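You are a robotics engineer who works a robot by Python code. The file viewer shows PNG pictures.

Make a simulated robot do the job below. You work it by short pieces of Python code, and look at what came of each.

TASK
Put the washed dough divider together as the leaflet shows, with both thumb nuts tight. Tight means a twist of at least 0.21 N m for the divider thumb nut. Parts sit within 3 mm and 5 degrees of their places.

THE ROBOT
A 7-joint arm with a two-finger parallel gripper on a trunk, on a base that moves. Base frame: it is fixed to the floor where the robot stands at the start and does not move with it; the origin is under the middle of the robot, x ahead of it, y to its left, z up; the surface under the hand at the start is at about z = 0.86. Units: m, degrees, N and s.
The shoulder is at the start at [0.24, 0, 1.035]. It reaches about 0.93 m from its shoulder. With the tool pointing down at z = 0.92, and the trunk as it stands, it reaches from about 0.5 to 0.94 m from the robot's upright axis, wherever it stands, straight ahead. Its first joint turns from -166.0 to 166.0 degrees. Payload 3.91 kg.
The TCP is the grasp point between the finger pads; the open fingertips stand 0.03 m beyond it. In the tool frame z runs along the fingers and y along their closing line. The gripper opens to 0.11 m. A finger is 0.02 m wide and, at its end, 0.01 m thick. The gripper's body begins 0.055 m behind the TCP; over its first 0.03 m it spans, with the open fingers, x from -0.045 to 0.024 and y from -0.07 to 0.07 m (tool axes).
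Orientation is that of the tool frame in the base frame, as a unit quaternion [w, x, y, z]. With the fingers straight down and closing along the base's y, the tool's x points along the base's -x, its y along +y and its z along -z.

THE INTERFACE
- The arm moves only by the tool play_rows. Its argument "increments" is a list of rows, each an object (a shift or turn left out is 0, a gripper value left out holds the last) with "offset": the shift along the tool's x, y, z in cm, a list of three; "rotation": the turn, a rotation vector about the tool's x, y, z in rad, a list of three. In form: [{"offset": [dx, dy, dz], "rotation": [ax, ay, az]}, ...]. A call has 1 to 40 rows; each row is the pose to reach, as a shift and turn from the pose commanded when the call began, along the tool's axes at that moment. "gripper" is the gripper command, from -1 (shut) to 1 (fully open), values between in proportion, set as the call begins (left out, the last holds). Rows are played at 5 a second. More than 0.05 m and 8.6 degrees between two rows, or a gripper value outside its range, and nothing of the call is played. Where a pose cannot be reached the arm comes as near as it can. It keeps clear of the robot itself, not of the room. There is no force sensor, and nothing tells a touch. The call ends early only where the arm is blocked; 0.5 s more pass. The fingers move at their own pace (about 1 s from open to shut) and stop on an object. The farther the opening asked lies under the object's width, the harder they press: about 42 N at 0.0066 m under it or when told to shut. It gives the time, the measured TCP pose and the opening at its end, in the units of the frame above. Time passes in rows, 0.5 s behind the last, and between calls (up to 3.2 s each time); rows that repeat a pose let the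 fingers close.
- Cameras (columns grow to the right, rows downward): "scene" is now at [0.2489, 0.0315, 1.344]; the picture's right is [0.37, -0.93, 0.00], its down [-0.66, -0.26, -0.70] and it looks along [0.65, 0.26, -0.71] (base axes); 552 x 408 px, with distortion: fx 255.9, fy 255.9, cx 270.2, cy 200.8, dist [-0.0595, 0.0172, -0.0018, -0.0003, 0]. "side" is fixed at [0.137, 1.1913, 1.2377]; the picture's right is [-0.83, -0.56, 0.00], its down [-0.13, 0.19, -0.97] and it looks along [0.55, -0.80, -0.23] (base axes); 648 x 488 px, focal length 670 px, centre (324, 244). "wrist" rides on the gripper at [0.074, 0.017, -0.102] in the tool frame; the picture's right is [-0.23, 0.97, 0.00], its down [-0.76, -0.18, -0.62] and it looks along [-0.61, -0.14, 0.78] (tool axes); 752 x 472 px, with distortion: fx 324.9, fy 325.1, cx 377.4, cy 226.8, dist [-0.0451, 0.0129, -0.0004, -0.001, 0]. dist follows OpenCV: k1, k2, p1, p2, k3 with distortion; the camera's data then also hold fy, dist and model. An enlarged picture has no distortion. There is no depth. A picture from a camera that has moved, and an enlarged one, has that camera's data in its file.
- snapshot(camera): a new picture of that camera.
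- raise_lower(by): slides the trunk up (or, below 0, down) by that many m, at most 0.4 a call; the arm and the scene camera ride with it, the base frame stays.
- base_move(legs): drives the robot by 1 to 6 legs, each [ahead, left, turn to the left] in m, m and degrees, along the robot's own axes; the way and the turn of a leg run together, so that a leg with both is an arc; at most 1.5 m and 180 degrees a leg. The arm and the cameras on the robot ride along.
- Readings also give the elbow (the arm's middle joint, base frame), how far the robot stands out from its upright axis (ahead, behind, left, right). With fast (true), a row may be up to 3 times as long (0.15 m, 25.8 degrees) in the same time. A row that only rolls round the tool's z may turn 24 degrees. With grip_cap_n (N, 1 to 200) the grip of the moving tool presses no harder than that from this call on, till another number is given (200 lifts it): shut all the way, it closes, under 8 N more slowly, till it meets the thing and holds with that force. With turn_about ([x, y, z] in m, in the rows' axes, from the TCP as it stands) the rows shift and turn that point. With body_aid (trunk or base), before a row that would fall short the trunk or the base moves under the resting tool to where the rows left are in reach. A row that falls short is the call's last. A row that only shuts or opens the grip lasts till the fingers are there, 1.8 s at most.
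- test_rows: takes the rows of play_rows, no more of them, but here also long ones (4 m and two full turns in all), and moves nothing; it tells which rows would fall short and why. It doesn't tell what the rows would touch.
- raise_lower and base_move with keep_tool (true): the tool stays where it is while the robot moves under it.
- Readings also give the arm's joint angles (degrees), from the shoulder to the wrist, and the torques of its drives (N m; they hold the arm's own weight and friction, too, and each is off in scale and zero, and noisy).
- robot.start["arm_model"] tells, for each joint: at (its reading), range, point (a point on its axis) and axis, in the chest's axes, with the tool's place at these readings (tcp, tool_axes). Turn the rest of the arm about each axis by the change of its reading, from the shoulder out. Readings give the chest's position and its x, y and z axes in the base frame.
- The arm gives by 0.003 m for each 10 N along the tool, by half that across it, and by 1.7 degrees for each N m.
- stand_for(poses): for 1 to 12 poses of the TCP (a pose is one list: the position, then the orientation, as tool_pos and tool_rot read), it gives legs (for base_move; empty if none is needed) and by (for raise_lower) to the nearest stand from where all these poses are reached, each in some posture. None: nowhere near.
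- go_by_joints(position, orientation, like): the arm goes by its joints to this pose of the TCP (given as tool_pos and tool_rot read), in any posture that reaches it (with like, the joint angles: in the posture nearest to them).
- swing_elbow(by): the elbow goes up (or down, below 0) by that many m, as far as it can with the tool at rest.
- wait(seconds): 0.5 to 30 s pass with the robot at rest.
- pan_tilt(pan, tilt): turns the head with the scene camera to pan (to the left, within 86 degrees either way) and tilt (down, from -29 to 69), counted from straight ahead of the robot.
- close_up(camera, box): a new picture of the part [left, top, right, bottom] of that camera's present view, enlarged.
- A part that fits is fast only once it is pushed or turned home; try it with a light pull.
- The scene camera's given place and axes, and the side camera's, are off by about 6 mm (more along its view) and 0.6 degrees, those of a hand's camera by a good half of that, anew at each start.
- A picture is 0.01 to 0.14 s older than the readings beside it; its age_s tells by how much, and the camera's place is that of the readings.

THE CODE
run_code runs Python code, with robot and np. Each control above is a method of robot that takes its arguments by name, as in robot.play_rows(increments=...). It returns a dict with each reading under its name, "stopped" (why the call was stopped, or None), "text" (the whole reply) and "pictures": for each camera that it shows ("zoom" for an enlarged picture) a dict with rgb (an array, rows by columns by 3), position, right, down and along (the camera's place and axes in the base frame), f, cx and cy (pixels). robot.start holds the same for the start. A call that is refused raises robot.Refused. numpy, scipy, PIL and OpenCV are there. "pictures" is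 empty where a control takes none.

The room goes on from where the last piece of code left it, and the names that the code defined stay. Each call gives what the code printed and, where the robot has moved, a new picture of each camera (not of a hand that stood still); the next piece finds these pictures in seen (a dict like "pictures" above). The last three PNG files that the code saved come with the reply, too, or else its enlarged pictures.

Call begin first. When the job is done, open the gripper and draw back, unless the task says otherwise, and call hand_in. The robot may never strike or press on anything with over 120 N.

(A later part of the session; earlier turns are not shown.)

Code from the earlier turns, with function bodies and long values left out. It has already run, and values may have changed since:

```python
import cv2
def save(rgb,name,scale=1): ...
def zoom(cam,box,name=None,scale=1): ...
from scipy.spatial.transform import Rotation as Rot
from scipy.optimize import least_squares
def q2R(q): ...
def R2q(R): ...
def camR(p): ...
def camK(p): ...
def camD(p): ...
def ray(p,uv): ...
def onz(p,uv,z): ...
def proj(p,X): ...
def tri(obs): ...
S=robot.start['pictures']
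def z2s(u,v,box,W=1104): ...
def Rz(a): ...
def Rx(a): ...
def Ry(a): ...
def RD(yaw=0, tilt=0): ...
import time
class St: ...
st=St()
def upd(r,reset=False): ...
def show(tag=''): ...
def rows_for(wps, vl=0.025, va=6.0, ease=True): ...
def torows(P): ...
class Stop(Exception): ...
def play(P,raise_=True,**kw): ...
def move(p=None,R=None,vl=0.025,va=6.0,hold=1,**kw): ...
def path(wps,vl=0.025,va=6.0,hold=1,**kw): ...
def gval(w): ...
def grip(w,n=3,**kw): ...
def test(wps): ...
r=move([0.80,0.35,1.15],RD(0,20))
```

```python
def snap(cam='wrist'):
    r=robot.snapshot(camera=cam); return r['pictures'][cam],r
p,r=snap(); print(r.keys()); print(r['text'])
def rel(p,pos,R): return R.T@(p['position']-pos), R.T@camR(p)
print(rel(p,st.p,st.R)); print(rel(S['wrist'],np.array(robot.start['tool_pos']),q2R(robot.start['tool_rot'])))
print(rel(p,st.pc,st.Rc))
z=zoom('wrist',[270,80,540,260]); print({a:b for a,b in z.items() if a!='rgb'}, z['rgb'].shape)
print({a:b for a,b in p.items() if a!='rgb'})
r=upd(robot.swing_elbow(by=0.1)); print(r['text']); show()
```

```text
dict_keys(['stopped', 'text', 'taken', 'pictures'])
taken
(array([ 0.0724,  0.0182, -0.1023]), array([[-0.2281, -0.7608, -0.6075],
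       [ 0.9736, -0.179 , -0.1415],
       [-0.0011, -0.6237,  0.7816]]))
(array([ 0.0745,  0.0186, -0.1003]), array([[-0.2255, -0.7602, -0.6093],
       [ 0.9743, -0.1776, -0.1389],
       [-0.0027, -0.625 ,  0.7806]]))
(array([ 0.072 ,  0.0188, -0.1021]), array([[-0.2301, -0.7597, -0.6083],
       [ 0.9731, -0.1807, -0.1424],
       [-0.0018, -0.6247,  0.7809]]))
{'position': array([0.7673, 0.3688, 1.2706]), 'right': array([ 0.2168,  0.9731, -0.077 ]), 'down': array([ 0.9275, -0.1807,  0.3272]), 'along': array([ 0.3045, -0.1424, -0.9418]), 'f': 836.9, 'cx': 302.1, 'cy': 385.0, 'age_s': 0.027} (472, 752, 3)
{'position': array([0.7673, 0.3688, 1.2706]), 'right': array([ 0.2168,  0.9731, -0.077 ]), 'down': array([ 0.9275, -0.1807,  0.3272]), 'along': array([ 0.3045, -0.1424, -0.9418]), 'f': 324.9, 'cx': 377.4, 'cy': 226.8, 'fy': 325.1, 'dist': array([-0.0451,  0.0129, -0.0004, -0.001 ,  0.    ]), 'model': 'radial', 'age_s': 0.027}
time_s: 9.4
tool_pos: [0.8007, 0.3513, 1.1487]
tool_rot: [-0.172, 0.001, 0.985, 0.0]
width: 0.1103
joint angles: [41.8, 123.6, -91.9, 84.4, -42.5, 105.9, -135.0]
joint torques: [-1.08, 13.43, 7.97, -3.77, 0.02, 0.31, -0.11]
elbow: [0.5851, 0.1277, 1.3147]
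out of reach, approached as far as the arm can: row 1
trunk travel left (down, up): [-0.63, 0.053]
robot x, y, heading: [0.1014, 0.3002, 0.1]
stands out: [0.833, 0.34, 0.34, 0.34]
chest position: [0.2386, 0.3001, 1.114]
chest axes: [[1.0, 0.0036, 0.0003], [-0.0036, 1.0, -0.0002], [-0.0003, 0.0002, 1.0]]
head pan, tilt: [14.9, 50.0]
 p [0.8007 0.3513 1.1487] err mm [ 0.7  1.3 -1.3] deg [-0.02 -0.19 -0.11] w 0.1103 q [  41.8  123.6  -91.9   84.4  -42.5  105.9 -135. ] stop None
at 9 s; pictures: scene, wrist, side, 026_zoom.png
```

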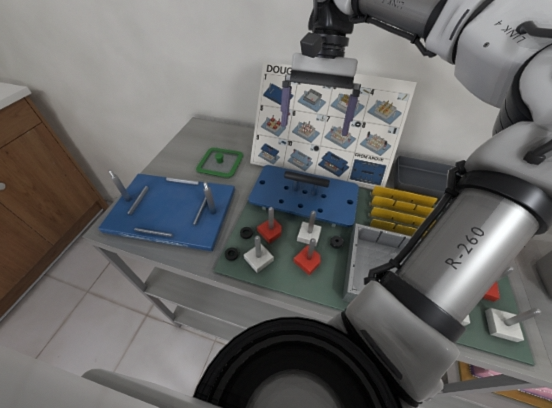

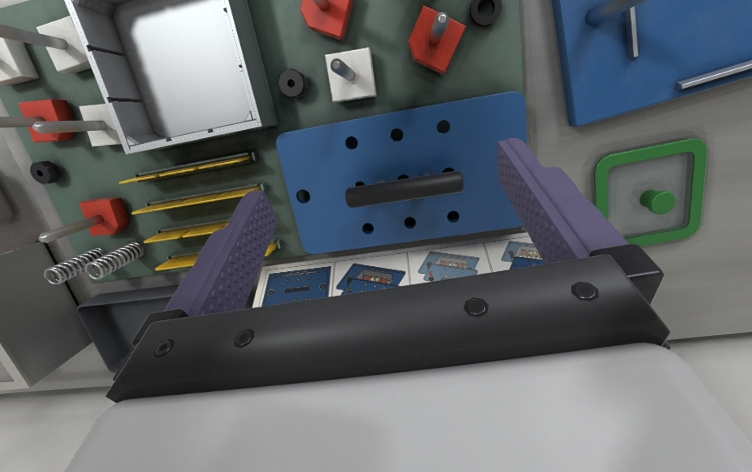

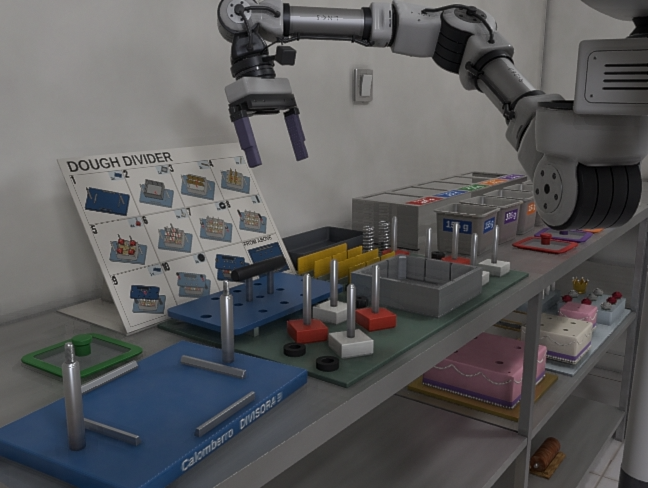

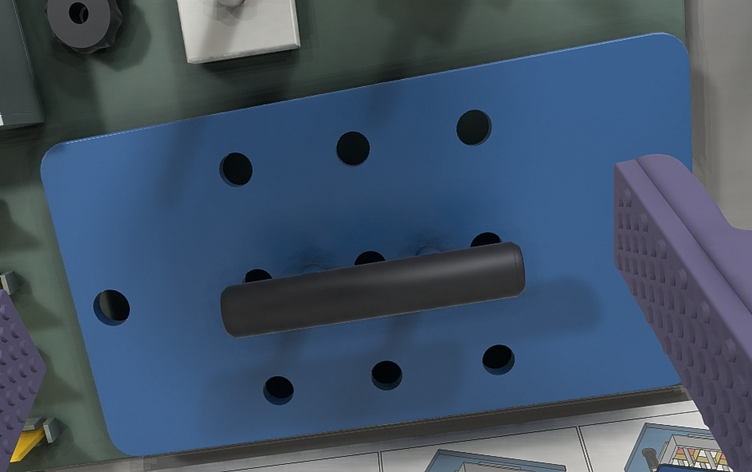

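```python
HE_t=np.array([0.0733,0.0184,-0.1013]); 
_u,_s,_v=np.linalg.svd(np.array([[-0.227,-0.7605,-0.6085],[0.974,-0.1785,-0.140],[-0.002,-0.6245,0.781]])); HE_R=_u@_v
def hires(box=(0,0,752,300),mag=3,cam='wrist'):
    W,H={'wrist':(752,472),'scene':(552,408),'side':(648,488)}[cam]
    tw,th=W/mag,H/mag
    nx=max(1,int(np.ceil((box[2]-box[0]-tw)/(tw*0.93)-1e-6))+1); ny=max(1,int(np.ceil((box[3]-box[1]-th)/(th*0.93)-1e-6))+1)
    xs=np.linspace(box[0],box[2]-tw,nx) if nx>1 else [(box[0]+box[2]-tw)/2]
    ys=np.linspace(box[1],box[3]-th,ny) if ny>1 else [(box[1]+box[3]-th)/2]
    T=[]
    for y in ys:
        for x in xs:
            x=min(max(x,0),W-tw);y=min(max(y,0),H-th)
            T.append(zoom(cam,[round(x),round(y),round(x+tw),round(y+th)]))
    if len(T)==1: out=dict(T[0])
    else:
        F=float(np.median([t['f'] for t in T]))
        x0=min(-t['cx']/t['f'] for t in T);x1=max((t['rgb'].shape[1]-1-t['cx'])/t['f'] for t in T)
        y0=min(-t['cy']/t['f'] for t in T);y1=max((t['rgb'].shape[0]-1-t['cy'])/t['f'] for t in T)
        cx,cy=-x0*F,-y0*F; Wc,Hc=int((x1-x0)*F)+1,int((y1-y0)*F)+1
        acc=np.zeros((Hc,Wc,3),np.float32);wt=np.zeros((Hc,Wc),np.float32)
        for t in T:
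            s=F/t['f'];M=np.array([[s,0,cx-s*t['cx']],[0,s,cy-s*t['cy']]])
            h,w=t['rgb'].shape[:2]
            ww=np.minimum.outer(np.minimum(np.arange(h),np.arange(h)[::-1]),np.minimum(np.arange(w),np.arange(w)[::-1])).astype(np.float32)
            ww=np.clip(ww-1,0,20)**2
            a=cv2.warpAffine(t['rgb'].astype(np.float32),M,(Wc,Hc),flags=cv2.INTER_CUBIC,borderMode=cv2.BORDER_REPLICATE);b=cv2.warpAffine(ww,M,(Wc,Hc))
            acc+=a*b[...,None];wt+=b
        out=dict(T[0]);out.update(rgb=np.clip(acc/np.maximum(wt,1e-6)[...,None],0,255).astype(np.uint8),f=F,cx=cx,cy=cy)
        out['tiles']=[(t['f'],t['cx'],t['cy']) for t in T]
    out.update(tp=st.p.copy(),tR=st.R.copy(),pc=st.pc.copy(),Rc=st.Rc.copy(),q=st.q.copy(),w=st.w,cam=cam,rp=out['position'].copy(),rR=camR(out))
    return out
def viewpose(X,R,dist,uv=(376,130)):
    d=HE_R@np.array([(uv[0]-377.4)/325,(uv[1]-226.8)/325,1]);d/=np.linalg.norm(d)
    return np.array(X)-R@(HE_t+d*dist),R
t0=time.time(); h=hires((130,0,620,290),3); print(time.time()-t0,h['rgb'].shape,h['tiles']); save(h['rgb'],'a.png')
CAL=[h]
PL=[0.815,0.35,0.89]
for yaw,tilt,d in [(0,0,0.3),(45,10,0.3),(90,10,0.3),(-45,10,0.3),(-90,10,0.3),(0,30,0.3),(-135,15,0.32),(135,15,0.32)]:
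    v=viewpose(PL,RD(yaw,tilt),d); print(yaw,tilt,v[0],test([v]))
```

```text
8.954845190048218 (873, 1485, 3) [(933.0, 737.0, 672.2), (944.1, 382.3, 674.5), (929.1, 27.8, 671.4), (951.7, 741.1, 281.4), (967.5, 382.7, 281.8), (948.5, 24.4, 281.4)]
0 0 [0.7787 0.3578 1.0667] every row is in reach
45 10 [0.8059 0.352  1.0704] every row is in reach
90 10 [0.8072 0.345  1.0704] would fall short: row 3, 4 (row 3: joint 6, 7 at its end (1 is at the shoulder); short by 0.014 m and 17.0 degrees; another posture of the arm reaches the last pose; with body_aid the robot looks for a place from which the rows are in reach)
-45 10 [0.817  0.3591 1.0704] every row is in reach
-90 10 [0.8228 0.355  1.0704] every row is in reach
0 30 [0.872  0.3578 1.0612] every row is in reach
-135 15 [0.8158 0.3373 1.0899] every row is in reach
135 15 [0.8023 0.3492 1.0899] would fall short: row 3, 4, 5, 6 (row 3: joint 6, 7 at its end (1 is at the shoulder); short by 0.008 m and 19.0 degrees; another posture of the arm reaches the last pose; with body_aid the robot looks for a place from which the rows are in reach)
at 9 s; pictures: scene, wrist, side, a.png
```

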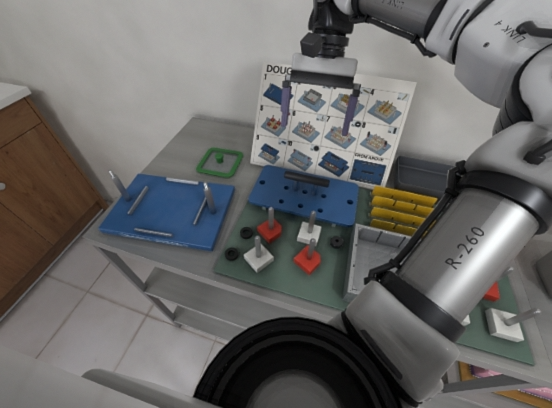

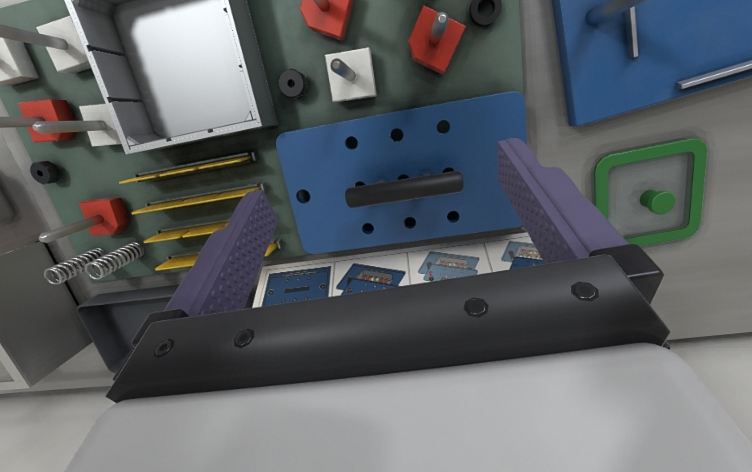

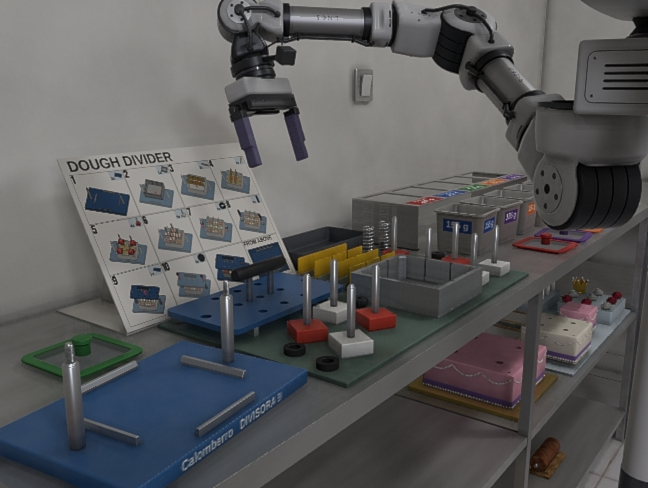

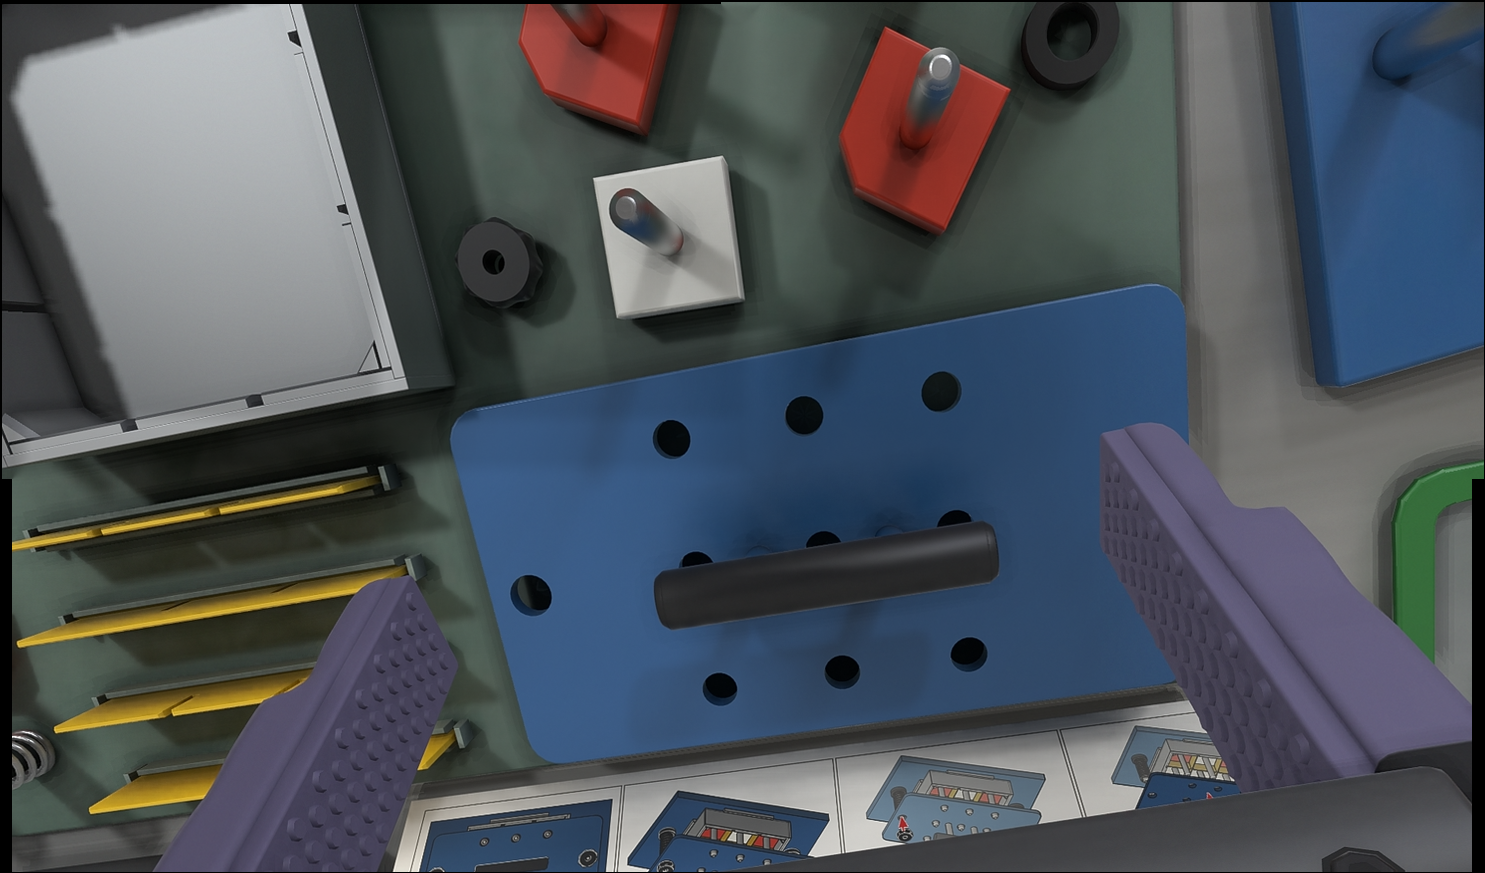

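```python
for yaw,tilt,d,uv in [(0,0,0.31,(376,130)),(40,10,0.32,(376,130)),(-45,10,0.31,(376,130)),(-90,10,0.33,(376,130)),(-135,10,0.34,(376,130)),(-180,0,0.33,(376,130)),(-90,-10,0.38,(376,130)),(0,-10,0.42,(376,130))]:
    v=viewpose([0.81,0.35,0.89],RD(yaw,tilt),d,uv)
    t=test([v])
    print(yaw,tilt,v[0],t[:60])
    if not t.startswith('every'): continue
    move(*v,hold=2); show()
    CAL.append(hires((140,0,610,260),2.0))
ims=[cv2.resize(c['rgb'],(500,290)) for c in CAL[1:]]
while len(ims)%3: ims.append(ims[0]*0)
save(np.vstack([np.hstack(ims[i:i+3]) for i in range(0,len(ims),3)]),'a.png')
```

```text
0 0 [0.7701 0.3587 1.076 ] every row is in reach
 p [0.7709 0.3593 1.0768] err mm [0.8 0.6 0.8] deg [ 0.23 -0.11 -0.23] w 0.1103 q [  52.5  111.1  -78.5  111.   -66.2   92.3 -118.4] stop None
40 10 [0.797  0.3515 1.0899] every row is in reach
 p [0.7961 0.3523 1.0899] err mm [-0.9  0.8  0. ] deg [ 0.12 -0.06  0.03] w 0.1103 q [  44.   107.8  -78.8   98.9  -67.2  107.1 -161.1] stop None
-45 10 [0.8112 0.3611 1.0801] every row is in reach
 p [0.8103 0.3612 1.0813] err mm [-0.9  0.1  1.2] deg [-0.28  0.05 -0.08] w 0.1103 q [ 48.4 111.6 -83.6  97.9 -58.   91.9 -83. ] stop None
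-90 10 [0.8204 0.361  1.0996] every row is in reach
 p [0.8212 0.3614 1.0992] err mm [ 0.8  0.4 -0.4] deg [0.07 0.16 0.01] w 0.1103 q [ 50.7 109.5 -78.1  99.5 -62.5  89.9 -36.9] stop None
-135 10 [0.8272 0.3512 1.1094] every row is in reach
 p [0.8276 0.3524 1.1106] err mm [0.4 1.2 1.2] deg [-0.09  0.16 -0.15] w 0.1103 q [ 52.7 110.7 -76.8 102.9 -68.2  87.6   9.4] stop None
-180 0 [0.8572 0.3396 1.0946] every row is in reach
 p [0.8568 0.3403 1.0946] err mm [-0.4  0.7  0. ] deg [-0.   -0.11 -0.  ] w 0.1103 q [ 45.3 113.4 -84.6  91.8 -66.6  94.2  48.7] stop None
-90 -10 [0.8248 0.458  1.1257] every row is in reach
 p [0.8254 0.4582 1.1259] err mm [0.6 0.2 0.2] deg [-0.06 -0.01 -0.08] w 0.1103 q [ 26.4 112.1 -80.3  88.2 -72.3 108.7 -25.3] stop None
0 -10 [0.6811 0.3683 1.1597] every row is in reach
 p [0.6825 0.3688 1.159 ] err mm [ 1.4  0.5 -0.7] deg [-0.11  0.24 -0.01] w 0.1103 q [  55.1  107.1  -55.3  123.8  -65.2  104.9 -103.1] stop None
at 35 s; pictures: scene, wrist, side, a.png
```

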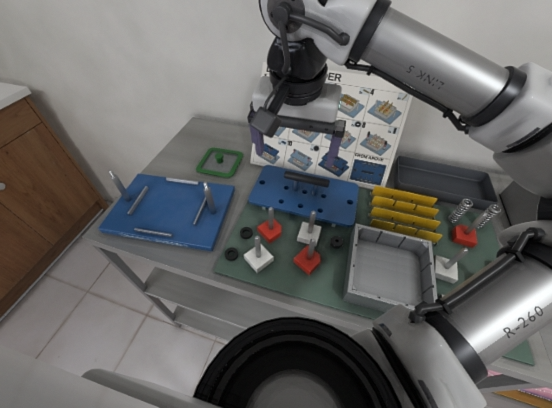

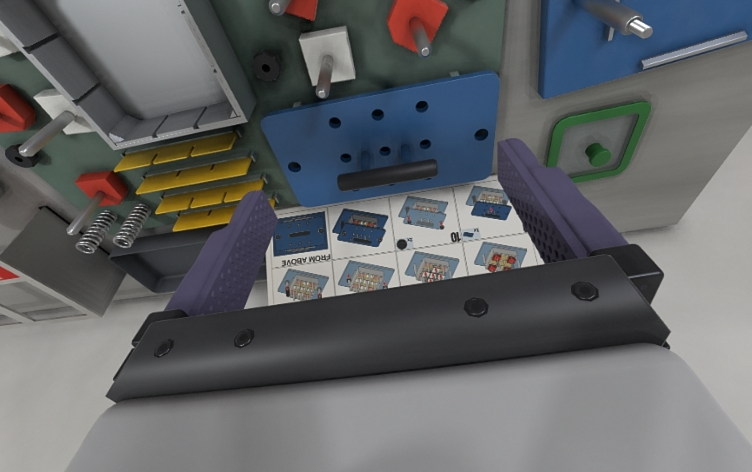

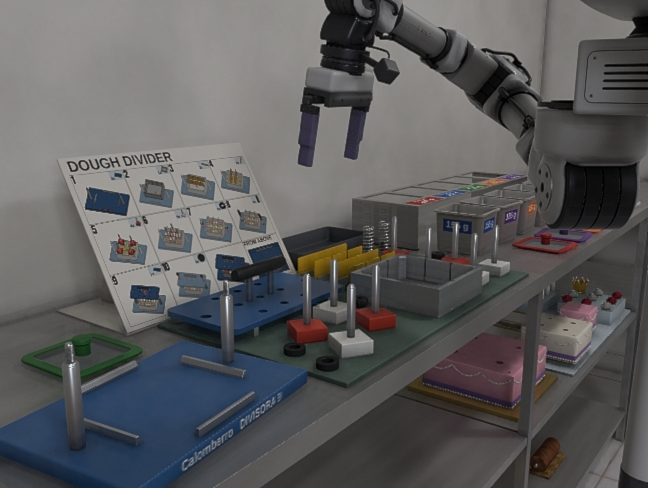

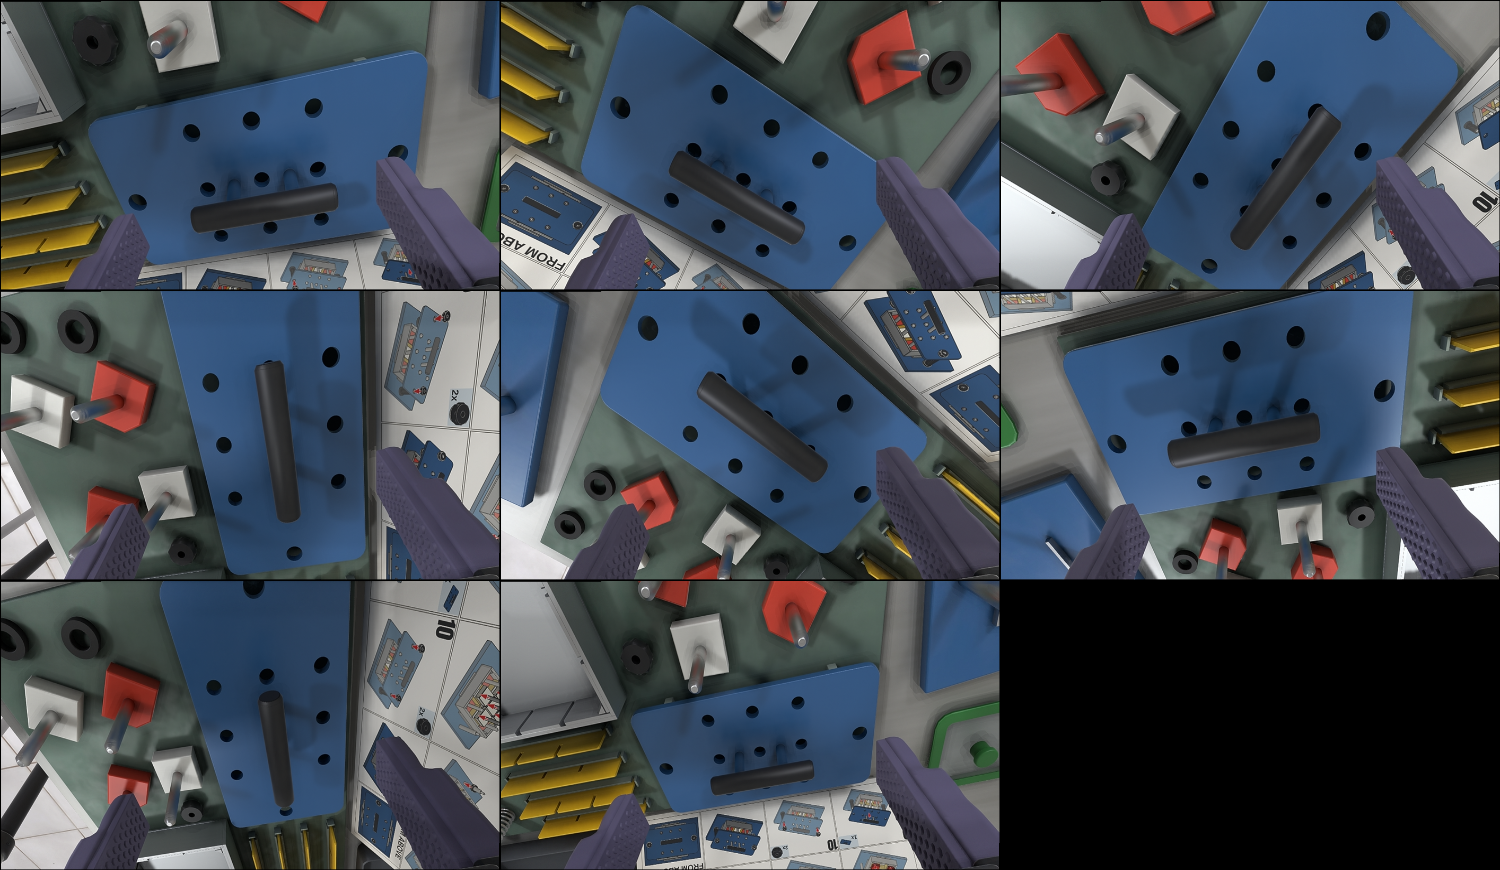

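```python
from scipy.ndimage import map_coordinates, gaussian_filter
def holes(p):
    im=p['rgb'].astype(np.float32); Bc=gaussian_filter(im[...,2],0.7)
    blue=((im[...,2]-im[...,0])>25)&(im[...,1]>im[...,0]+10)
    med=cv2.medianBlur(p['rgb'][...,2].copy(),91).astype(np.float32)
    dark=(Bc<0.55*med).astype(np.uint8)
    n,lab,stt,cen=cv2.connectedComponentsWithStats(dark)
    out=[]
    for i in range(1,n):
        a=stt[i,4]
        if a<60 or a>3000: continue
        c=cen[i]; r=np.sqrt(a/np.pi)
        th=np.linspace(0,2*np.pi,72,endpoint=False)
        ring=c+np.c_[np.cos(th),np.sin(th)]*(r*2.0+2)
        if (ring<1).any() or (ring[:,0]>im.shape[1]-2).any() or (ring[:,1]>im.shape[0]-2).any(): continue
        if blue[ring[:,1].astype(int),ring[:,0].astype(int)].mean()<0.85: continue
        pts=[]
        for t in th:
            s=np.arange(r*2.0+2,0,-0.25); xy=c+np.outer(s,[np.cos(t),np.sin(t)])
            v=map_coordinates(Bc,[xy[:,1],xy[:,0]],order=1)
            g=-np.gradient(v); lv=np.median(v[:8])
            k=np.where(g>0.018*lv)[0]
            if len(k)==0: continue
            k=k[0]
            while k+1<len(g) and g[k+1]>g[k]: k+=1
            if 0<k<len(g)-1:
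                dd=0.5*(g[k-1]-g[k+1])/(g[k-1]-2*g[k]+g[k+1]-1e-9)
                pts.append(c+(s[k]-0.25*dd)*np.array([np.cos(t),np.sin(t)]))
        if len(pts)<50: continue
        pts=np.array(pts,np.float32);keep=np.ones(len(pts),bool)
        for it in range(4):
            (x,y),(A_,B_),an=cv2.fitEllipse(pts[keep])
            q=(pts-[x,y])@Rz(an)[:2,:2]; e=(np.hypot(q[:,0]/A_*2,q[:,1]/B_*2)-1)*(A_+B_)/4
            keep=np.abs(e)<max(0.4,2*np.median(np.abs(e))*1.5)
        if keep.sum()>52 and e[keep].std()<0.3: out.append(((x,y),pts[keep],e[keep].std()))
    return out
for c in CAL:
    c['holes']=holes(c)
    print(len(c['holes']),[tuple(np.round(onz(c,h[0],0.89)[:2],3)) for h in c['holes']].__repr__().replace('np.float64',''))
```

```text
7 [((0.789), (0.408)), ((0.786), (0.355)), ((0.784), (0.302)), ((0.833), (0.228)), ((0.894), (0.403)), ((0.892), (0.35)), ((0.889), (0.297))]
7 [((0.79), (0.408)), ((0.788), (0.355)), ((0.785), (0.303)), ((0.843), (0.406)), ((0.841), (0.353)), ((0.838), (0.3)), ((0.835), (0.228))]
8 [((0.784), (0.305)), ((0.834), (0.231)), ((0.787), (0.358)), ((0.789), (0.411)), ((0.89), (0.301)), ((0.892), (0.353)), ((0.845), (0.48)), ((0.895), (0.406))]
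7 [((0.786), (0.406)), ((0.784), (0.353)), ((0.892), (0.401)), ((0.782), (0.3)), ((0.89), (0.348)), ((0.888), (0.295)), ((0.831), (0.226))]
7 [((0.89), (0.401)), ((0.785), (0.405)), ((0.888), (0.348)), ((0.782), (0.352)), ((0.886), (0.295)), ((0.78), (0.3)), ((0.83), (0.225))]
7 [((0.888), (0.4)), ((0.838), (0.474)), ((0.885), (0.348)), ((0.883), (0.295)), ((0.782), (0.405)), ((0.78), (0.353)), ((0.777), (0.3))]
8 [((0.881), (0.3)), ((0.883), (0.352)), ((0.885), (0.405)), ((0.825), (0.23)), ((0.836), (0.479)), ((0.775), (0.304)), ((0.777), (0.357)), ((0.779), (0.41))]
7 [((0.892), (0.399)), ((0.839), (0.401)), ((0.785), (0.403)), ((0.89), (0.345)), ((0.783), (0.35)), ((0.887), (0.292)), ((0.781), (0.297))]
8 [((0.791), (0.409)), ((0.789), (0.356)), ((0.786), (0.303)), ((0.848), (0.479)), ((0.844), (0.407)), ((0.842), (0.354)), ((0.84), (0.301)), ((0.836), (0.229))]
at 35 s; pictures: none, as the robot has not moved
```

```python
def plate_holes(a,b,s): return np.array([[i*a,j*b,0] for i in(-1,0,1) for j in(-1,0,1)]+[[0,-s,0],[0,s,0]])
def pin(p,t,Rc,X,fs=1.):
    Xc=(np.asarray(X)-t)@Rc
    return np.stack([p['cx']+p['f']*fs*Xc[...,0]/Xc[...,2],p['cy']+p['f']*fs*Xc[...,1]/Xc[...,2]],-1)
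def rv(v): return Rot.from_rotvec(v).as_matrix()
H0=plate_holes(.053,.053,.125)@Rz(-2.7).T+[0.836,0.353,0.89]
for c in CAL:
    c['ids']=[int(np.argmin(np.linalg.norm(H0-onz(c,h[0],0.89),axis=1))) for h in c['holes']]
    c['uv']=np.array([h[0] for h in c['holes']])
HE0_t,HE0_R=np.mean([c['tR'].T@(c['rp']-c['tp']) for c in CAL],0),Rot.from_matrix([c['tR'].T@c['rR'] for c in CAL]).mean().as_matrix()
print('given mount',HE0_t)
def priors(c,mode):
    R2=c['rR']@HE0_R.T; p2=c['rp']-R2@HE0_t
    return dict(t=(c['tp'],c['tR']),c=(c['pc'],c['Rc']),r=(p2,R2))[mode]
def solve(mode,sp=0.0005,sr=0.002,fix=False):
    def unpack(x): return x[:3],HE0_R@rv(x[3:6]),x[6:9],Rz(x[9])@rv([x[10],x[11],0]),x[12:15],x[15]
    def f(x):
        ht,hR,pp,pR,d,fs=unpack(x);H=plate_holes(*d)@pR.T+pp;res=[[x[10]/1e-4,x[11]/1e-4,(fs-1)/(1e-5 if fix else 0.01)]]
        for i,c in enumerate(CAL):
            e=x[16+6*i:22+6*i];p,R=priors(c,mode);p=p+e[:3];R=rv(e[3:])@R
            res+=[((pin(c,p+R@ht,R@hR,H[c['ids']],fs)-c['uv'])/0.12).ravel(),e[:3]/sp,e[3:]/sr]
        return np.concatenate(res)
    x0=np.r_[HE0_t,0,0,0,0.836,0.353,0.89,-2.7,0,0,.053,.053,.125,1,np.zeros(6*len(CAL))]
    s=least_squares(f,x0,x_scale='jac'); x=s.x; sd=np.sqrt(np.diag(np.linalg.inv(s.jac.T@s.jac)))
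    print(mode,'cost',2*s.cost,len(s.fun)-len(x),'ht',x[:3],'+-',sd[:3]*1000,'hr',np.degrees(x[3:6]),'plate',x[6:10],x[12:16])
    e=x[16:].reshape(-1,6);print(' pose dev mm',e[:,:3].std(0)*1000,'deg',np.degrees(e[:,3:].std(0)))
    return x
for m in 'tcr': x=solve(m)
for m in 'tcr': x=solve(m,fix=True)
```

```text
given mount [ 0.0741  0.0174 -0.1026]
t cost 79.65962630570567 119 ht [ 0.0767  0.0173 -0.1038] +- [0.709  0.5249 2.028 ] hr [ 0.1311  0.0726 -0.3619] plate [ 0.8349  0.3536  0.8943 -2.2105] [0.0525 0.0525 0.1239 0.9971]
 pose dev mm [0.2088 0.3158 0.4084] deg [0.0471 0.0482 0.0538]
c cost 89.30979749147924 119 ht [ 0.0788  0.0178 -0.109 ] +- [0.7122 0.5302 2.0266] hr [ 0.0911  0.0591 -0.3516] plate [ 0.8353  0.353   0.8938 -2.1557] [0.0535 0.0535 0.1262 0.9968]
 pose dev mm [0.4062 0.2904 0.3281] deg [0.0957 0.0609 0.0719]
r cost 95.03977155001894 119 ht [ 0.078   0.0187 -0.1065] +- [0.7101 0.5294 2.0302] hr [ 0.1408 -0.1501 -0.0633] plate [ 0.8356  0.3538  0.8931 -2.5851] [0.0532 0.0532 0.1254 0.9967]
 pose dev mm [0.4254 0.4188 0.5423] deg [0.0497 0.0537 0.0532]
t cost 85.09766418798142 119 ht [ 0.0768  0.0173 -0.1034] +- [0.709  0.5255 2.021 ] hr [ 0.148   0.0786 -0.3585] plate [ 0.8348  0.3536  0.894  -2.2117] [0.0524 0.0524 0.1235 1.    ]
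 pose dev mm [0.207  0.3163 0.4201] deg [0.0413 0.0421 0.0551]
c cost 95.99939950501499 119 ht [ 0.0789  0.0178 -0.1086] +- [0.7122 0.5309 2.0196] hr [ 0.1097  0.0662 -0.3484] plate [ 0.8352  0.3529  0.8935 -2.1563] [0.0533 0.0533 0.1257 1.    ]
 pose dev mm [0.4089 0.2945 0.3131] deg [0.0928 0.0658 0.0741]
r cost 101.99203224970692 119 ht [ 0.078   0.0187 -0.106 ] +- [0.7102 0.5302 2.0232] hr [ 0.1598 -0.1442 -0.0582] plate [ 0.8356  0.3538  0.8928 -2.588 ] [0.053 0.053 0.125 1.   ]
 pose dev mm [0.4393 0.4364 0.5201] deg [0.0527 0.0509 0.054 ]
at 35 s; pictures: none, as the robot has not moved
```

```python
FG=[]
FG.append(hires((220,120,560,290),3))
for w in (0.05,0.0):
    grip(w,n=6); show()
    FG.append(hires((250,130,500,285),3))
for i,g in enumerate(FG): save(g['rgb'],'abc'[i]+'.png',1.5 if i else 1.2); print(g['w'],g['f'],g['cx'],g['cy'],g['rgb'].shape)
```

```text
p [0.6824 0.3688 1.159 ] err mm [ 1.3  0.5 -0.7] deg [ 0.  -0.1 -0. ] w 0.0502 q [  55.2  107.   -55.2  124.1  -65.4  104.7 -103. ] stop None
 p [0.6824 0.3688 1.159 ] err mm [ 1.3  0.5 -0.7] deg [ 0.  -0.1 -0. ] w 0.0 q [  55.2  107.   -55.2  124.1  -65.4  104.7 -103. ] stop None
0.1103 961.0 471.2644155844156 321.6031712914667 (512, 1021, 3)
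0.0502 966.9 382.7 293.8 (472, 752, 3)
0.0 966.9 382.7 293.8 (472, 752, 3)
at 39 s; pictures: scene, wrist, side, a.png, b.png, c.png
```

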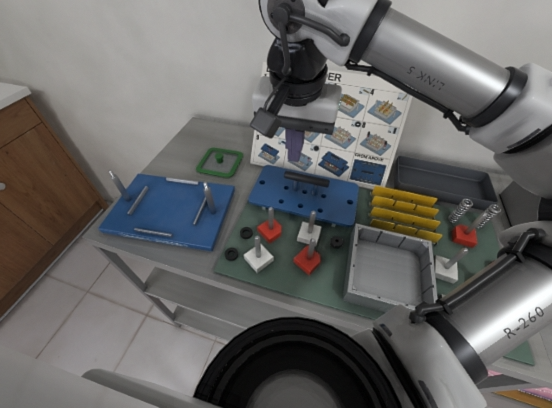

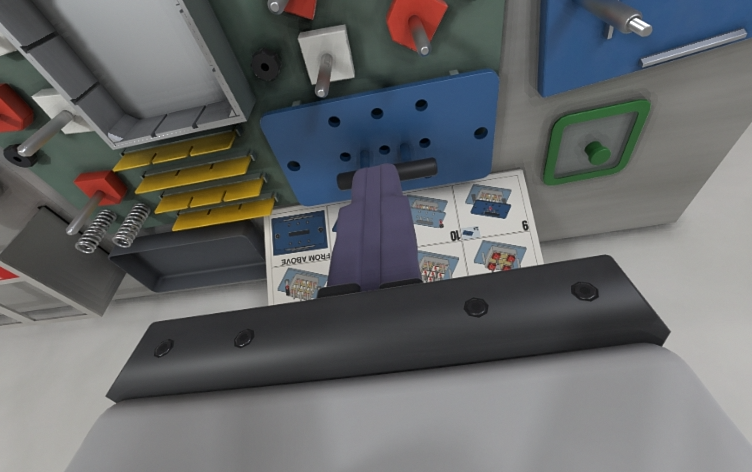

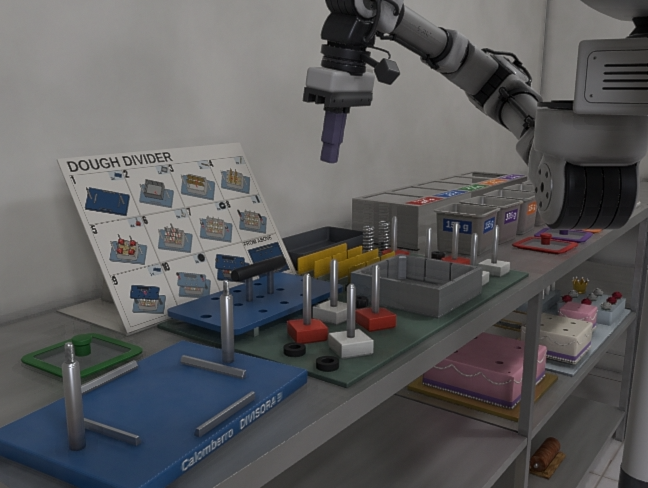

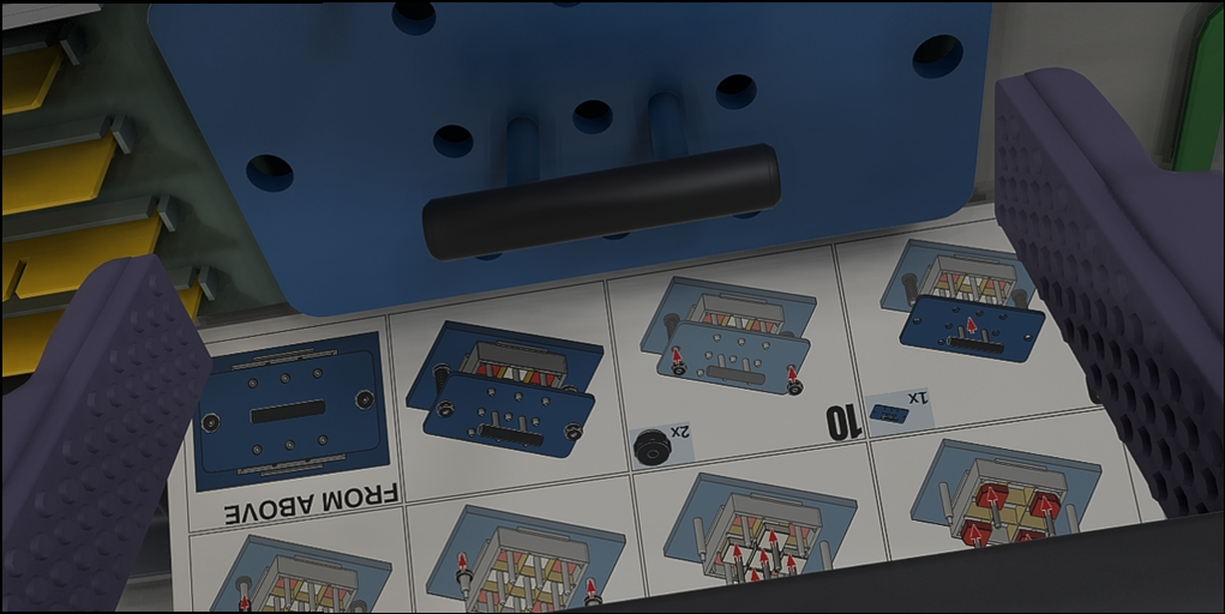

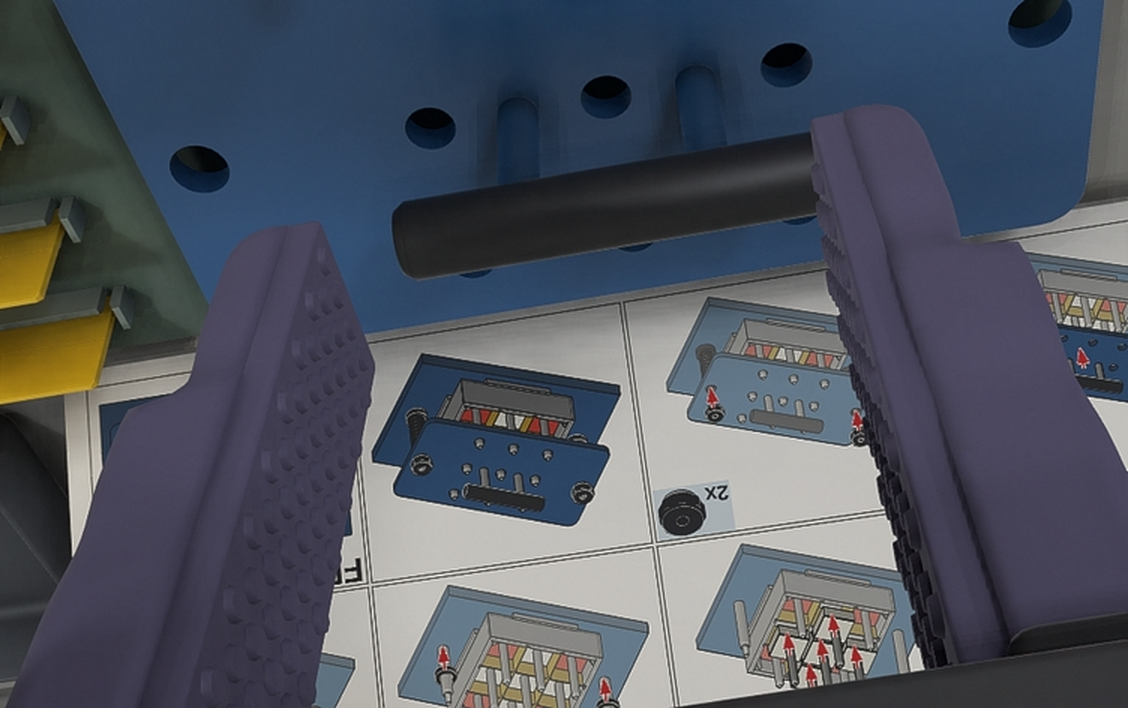

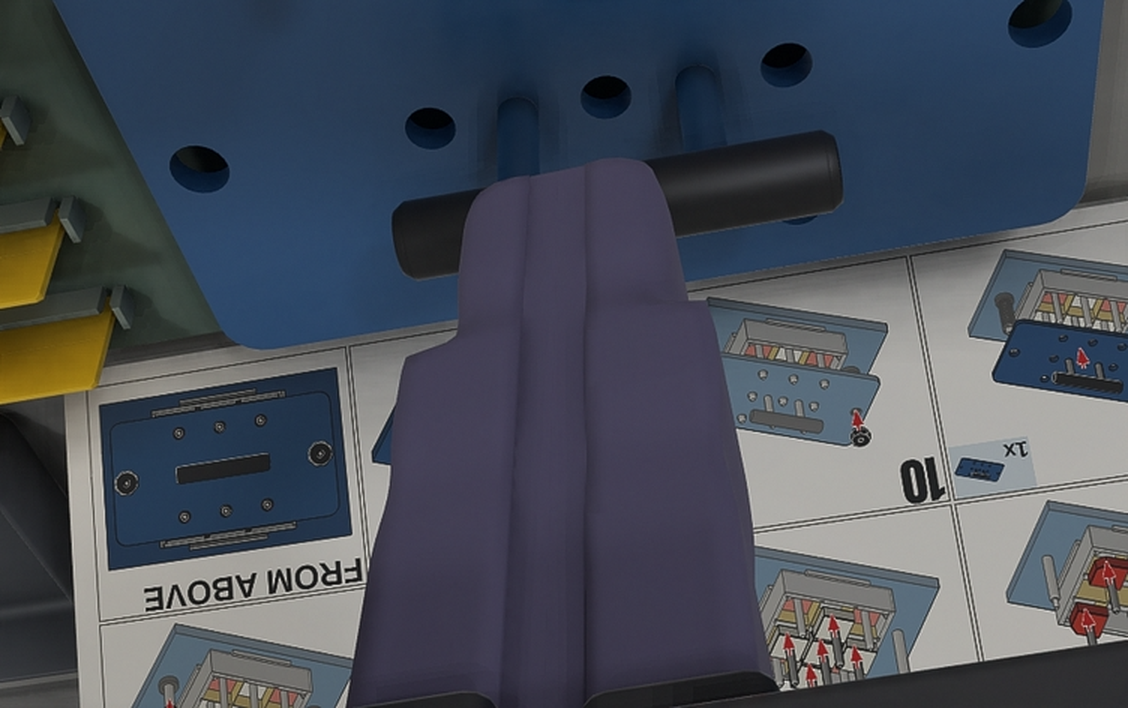

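```python
obs=[(0,1.2,(156,254),1,-1),(0,1.2,(212,358),-1,-1),(0,1.2,(995,81),1,1),(0,1.2,(996,222),-1,1),(1,1.5,(319,222),1,-1),(1,1.5,(375,365),-1,-1),(1,1.5,(811,119),1,1)]
for hr in ([0.14,0.05,-0.3],[0.15,-0.14,-0.06]):
  hR=HE0_R@rv(np.radians(hr))
  def f(x):
    res=[]
    for i,s,uv,sx,sy in obs:
        X=np.array([sx*x[3],sy*(FG[i]['w']/2+x[4]),0.03])
        res+=list(pin(FG[i],x[:3],hR@rv([0,0,x[5]]),X)-((np.array(uv)+0.5)/s-0.5))
    return res
  s=least_squares(f,[0.077,0.018,-0.105,0.01,0,0],x_scale='jac');print(s.x,np.degrees(s.x[5]),np.round(s.fun,1))
```

```text
[ 0.0793  0.0179 -0.1059  0.0098  0.0012 -0.0046] -0.2636093844157004 [-0.5 -2.3  0.6  3.2  0.7  2.1 -0.9 -3.2  0.1 -1.7 -0.3  0.5  0.3  1.5]
[ 0.0792  0.0185 -0.1059  0.0098  0.0012 -0.0094] -0.5395025895361631 [-0.4 -2.3  0.8  3.1  0.8  2.1 -0.7 -3.1 -0.2 -1.7 -0.4  0.4  0.1  1.5]
at 39 s; pictures: none, as the robot has not moved
```

```python
grip(0.11,n=4)
def addcal(c):
    c['holes']=holes(c)
    c['ids']=[int(np.argmin(np.linalg.norm(H0-onz(c,h[0],0.893),axis=1))) for h in c['holes']]
    c['uv']=np.array([h[0] for h in c['holes']])
    if len(c['ids'])>=5: CAL.append(c)
    print(' holes',c['ids'])
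for R,d,uv in [(RD(0,-25),0.38,(376,130)),(RD(0,0)@Rx(28),0.36,(376,130)),(RD(0,0)@Rx(-28),0.36,(376,130)),(RD(0,10),0.42,(180,110)),(RD(0,10),0.40,(560,90)),(RD(0,30),0.34,(376,170)),(RD(-90,35),0.34,(376,130)),(RD(-90,-25),0.40,(376,130)),(RD(-90,0)@Rx(25),0.35,(376,130)),(RD(-90,0)@Rx(-20),0.38,(376,130)),(RD(-170,25),0.35,(376,130)),(RD(-60,5),0.46,(376,100))]:
    v=viewpose([0.825,0.353,0.893],R,d,uv)
    t=test([v]); print(v[0],t[:80])
    if not t.startswith('every') or v[0][2]<1.065 or v[0][0]>0.87: continue
    move(*v,hold=2); show()
    addcal(hires((max(0,uv[0]-188),max(0,uv[1]-118),uv[0]+188,max(0,uv[1]-118)+236),2.0))
for m in 'tcr': x=solve(m,fix=True)
```

```text
[0.6596 0.3678 1.0927] every row is in reach
 p [0.6601 0.3678 1.0933] err mm [0.5 0.  0.6] deg [-0.09  0.18 -0.14] w 0.11 q [ 60.9 103.4 -58.5 143.3 -81.6  95.6 -94.2] stop None
 holes [2, 1, 10, 5, 4, 3, 9]
[0.7668 0.4736 1.092 ] every row is in reach
 p [0.7675 0.4735 1.0935] err mm [ 0.7 -0.1  1.5] deg [ 0.12 -0.03 -0.11] w 0.11 q [  19.9  115.2  -88.6   97.1  -71.3  115.3 -104. ] stop None
 holes [2, 1, 0, 3, 4, 5, 8]
[0.7668 0.2554 1.1043] every row is in reach
 p [0.767  0.2561 1.1054] err mm [0.2 0.7 1.1] deg [-0.09 -0.14  0.08] w 0.11 q [  67.9   87.7  -61.7  107.5  -62.4   98.  -132.6] stop None
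 holes [2, 1, 0, 5, 4, 3, 6]
[0.8729 0.5637 1.1325] every row is in reach
[0.8048 0.1767 1.1403] every row is in reach
 p [0.8056 0.1779 1.1396] err mm [ 0.8  1.2 -0.7] deg [-0.11 -0.02  0.01] w 0.11 q [  61.5  108.5  -74.7   88.6  -65.3  113.3 -145.6] stop None
 holes [2, 1, 0, 10, 9, 8]
[0.8492 0.3725 1.1063] every row is in reach
 p [0.8486 0.3743 1.1089] err mm [-0.6  1.8  2.6] deg [ 0.19  0.13 -0.17] w 0.11 q [  27.7  113.9  -98.2   66.6  -45.   115.6 -137.2] stop None
 holes [2, 1, 0, 8, 7, 6]
[0.8363 0.272  1.0973] every row is in reach
 p [0.8384 0.2717 1.0977] err mm [ 2.1 -0.3  0.4] deg [-0.2   0.13 -0.13] w 0.11 q [ 66.  109.6 -86.   94.4 -39.3  75.7 -63.6] stop None
 holes [8, 2, 7, 1, 6, 0]
[0.8415 0.5328 1.1064] every row is in reach
 p [0.8413 0.534  1.1061] err mm [-0.2  1.2 -0.3] deg [ 0.01 -0.02 -0.08] w 0.11 q [  5.3 117.8 -99.9  72.7 -71.8 112.2 -27. ] stop None
 holes [10, 8, 5, 2, 7, 1, 6, 0]
[0.9303 0.4075 1.09  ] every row is in reach
[0.7531 0.4185 1.1338] every row is in reach
 p [0.7531 0.4188 1.1335] err mm [ 0.   0.3 -0.3] deg [-0.29 -0.2  -0.22] w 0.11 q [ 48.3 112.  -66.8 120.1 -79.2  93.3 -13.1] stop None
 holes [8, 2, 7, 1, 6, 0, 9]
[0.7829 0.3332 1.1182] every row is in reach
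 p [0.7819 0.3333 1.1188] err mm [-1.   0.1  0.6] deg [0.18 0.1  0.26] w 0.11 q [ 63.9 107.5 -67.4 122.8 -83.   83.6  54.3] stop None
 holes [6, 7, 8, 10, 2, 1, 0]
[0.8217 0.386  1.2348] every row is in reach
 p [0.8223 0.3868 1.2352] err mm [0.6 0.8 0.4] deg [ 0.29 -0.    0.03] w 0.11 q [ 36.4 111.6 -63.8  81.  -65.2 115.1 -63. ] stop None
 holes [2, 8, 1, 7, 0, 6]
t cost 168.39920183926205 253 ht [ 0.0777  0.0177 -0.1034] +- [0.3626 0.2554 0.8368] hr [ 0.1152  0.0171 -0.2841] plate [ 0.8351  0.3534  0.8923 -2.2907] [0.0527 0.0527 0.1243 1.    ]
 pose dev mm [0.3724 0.415  0.594 ] deg [0.062  0.0654 0.0913]
c cost 171.0451357804203 253 ht [ 0.0782  0.0181 -0.105 ] +- [0.3634 0.2563 0.8365] hr [ 0.0833 -0.0373 -0.2053] plate [ 0.8351  0.3528  0.892  -2.3403] [0.053  0.053  0.1249 1.    ]
 pose dev mm [0.3819 0.3415 0.3885] deg [0.1119 0.0927 0.0831]
r cost 150.456855980246 253 ht [ 0.0784  0.0182 -0.1063] +- [0.3634 0.257  0.837 ] hr [ 0.1117 -0.0455 -0.2271] plate [ 0.8358  0.3536  0.8924 -2.3983] [0.0531 0.0531 0.1253 1.    ]
 pose dev mm [0.4828 0.4277 0.4576] deg [0.0371 0.0635 0.0547]
at 73 s; pictures: scene, wrist, side, 128_zoom.png, 131_zoom.png, 134_zoom.png
```

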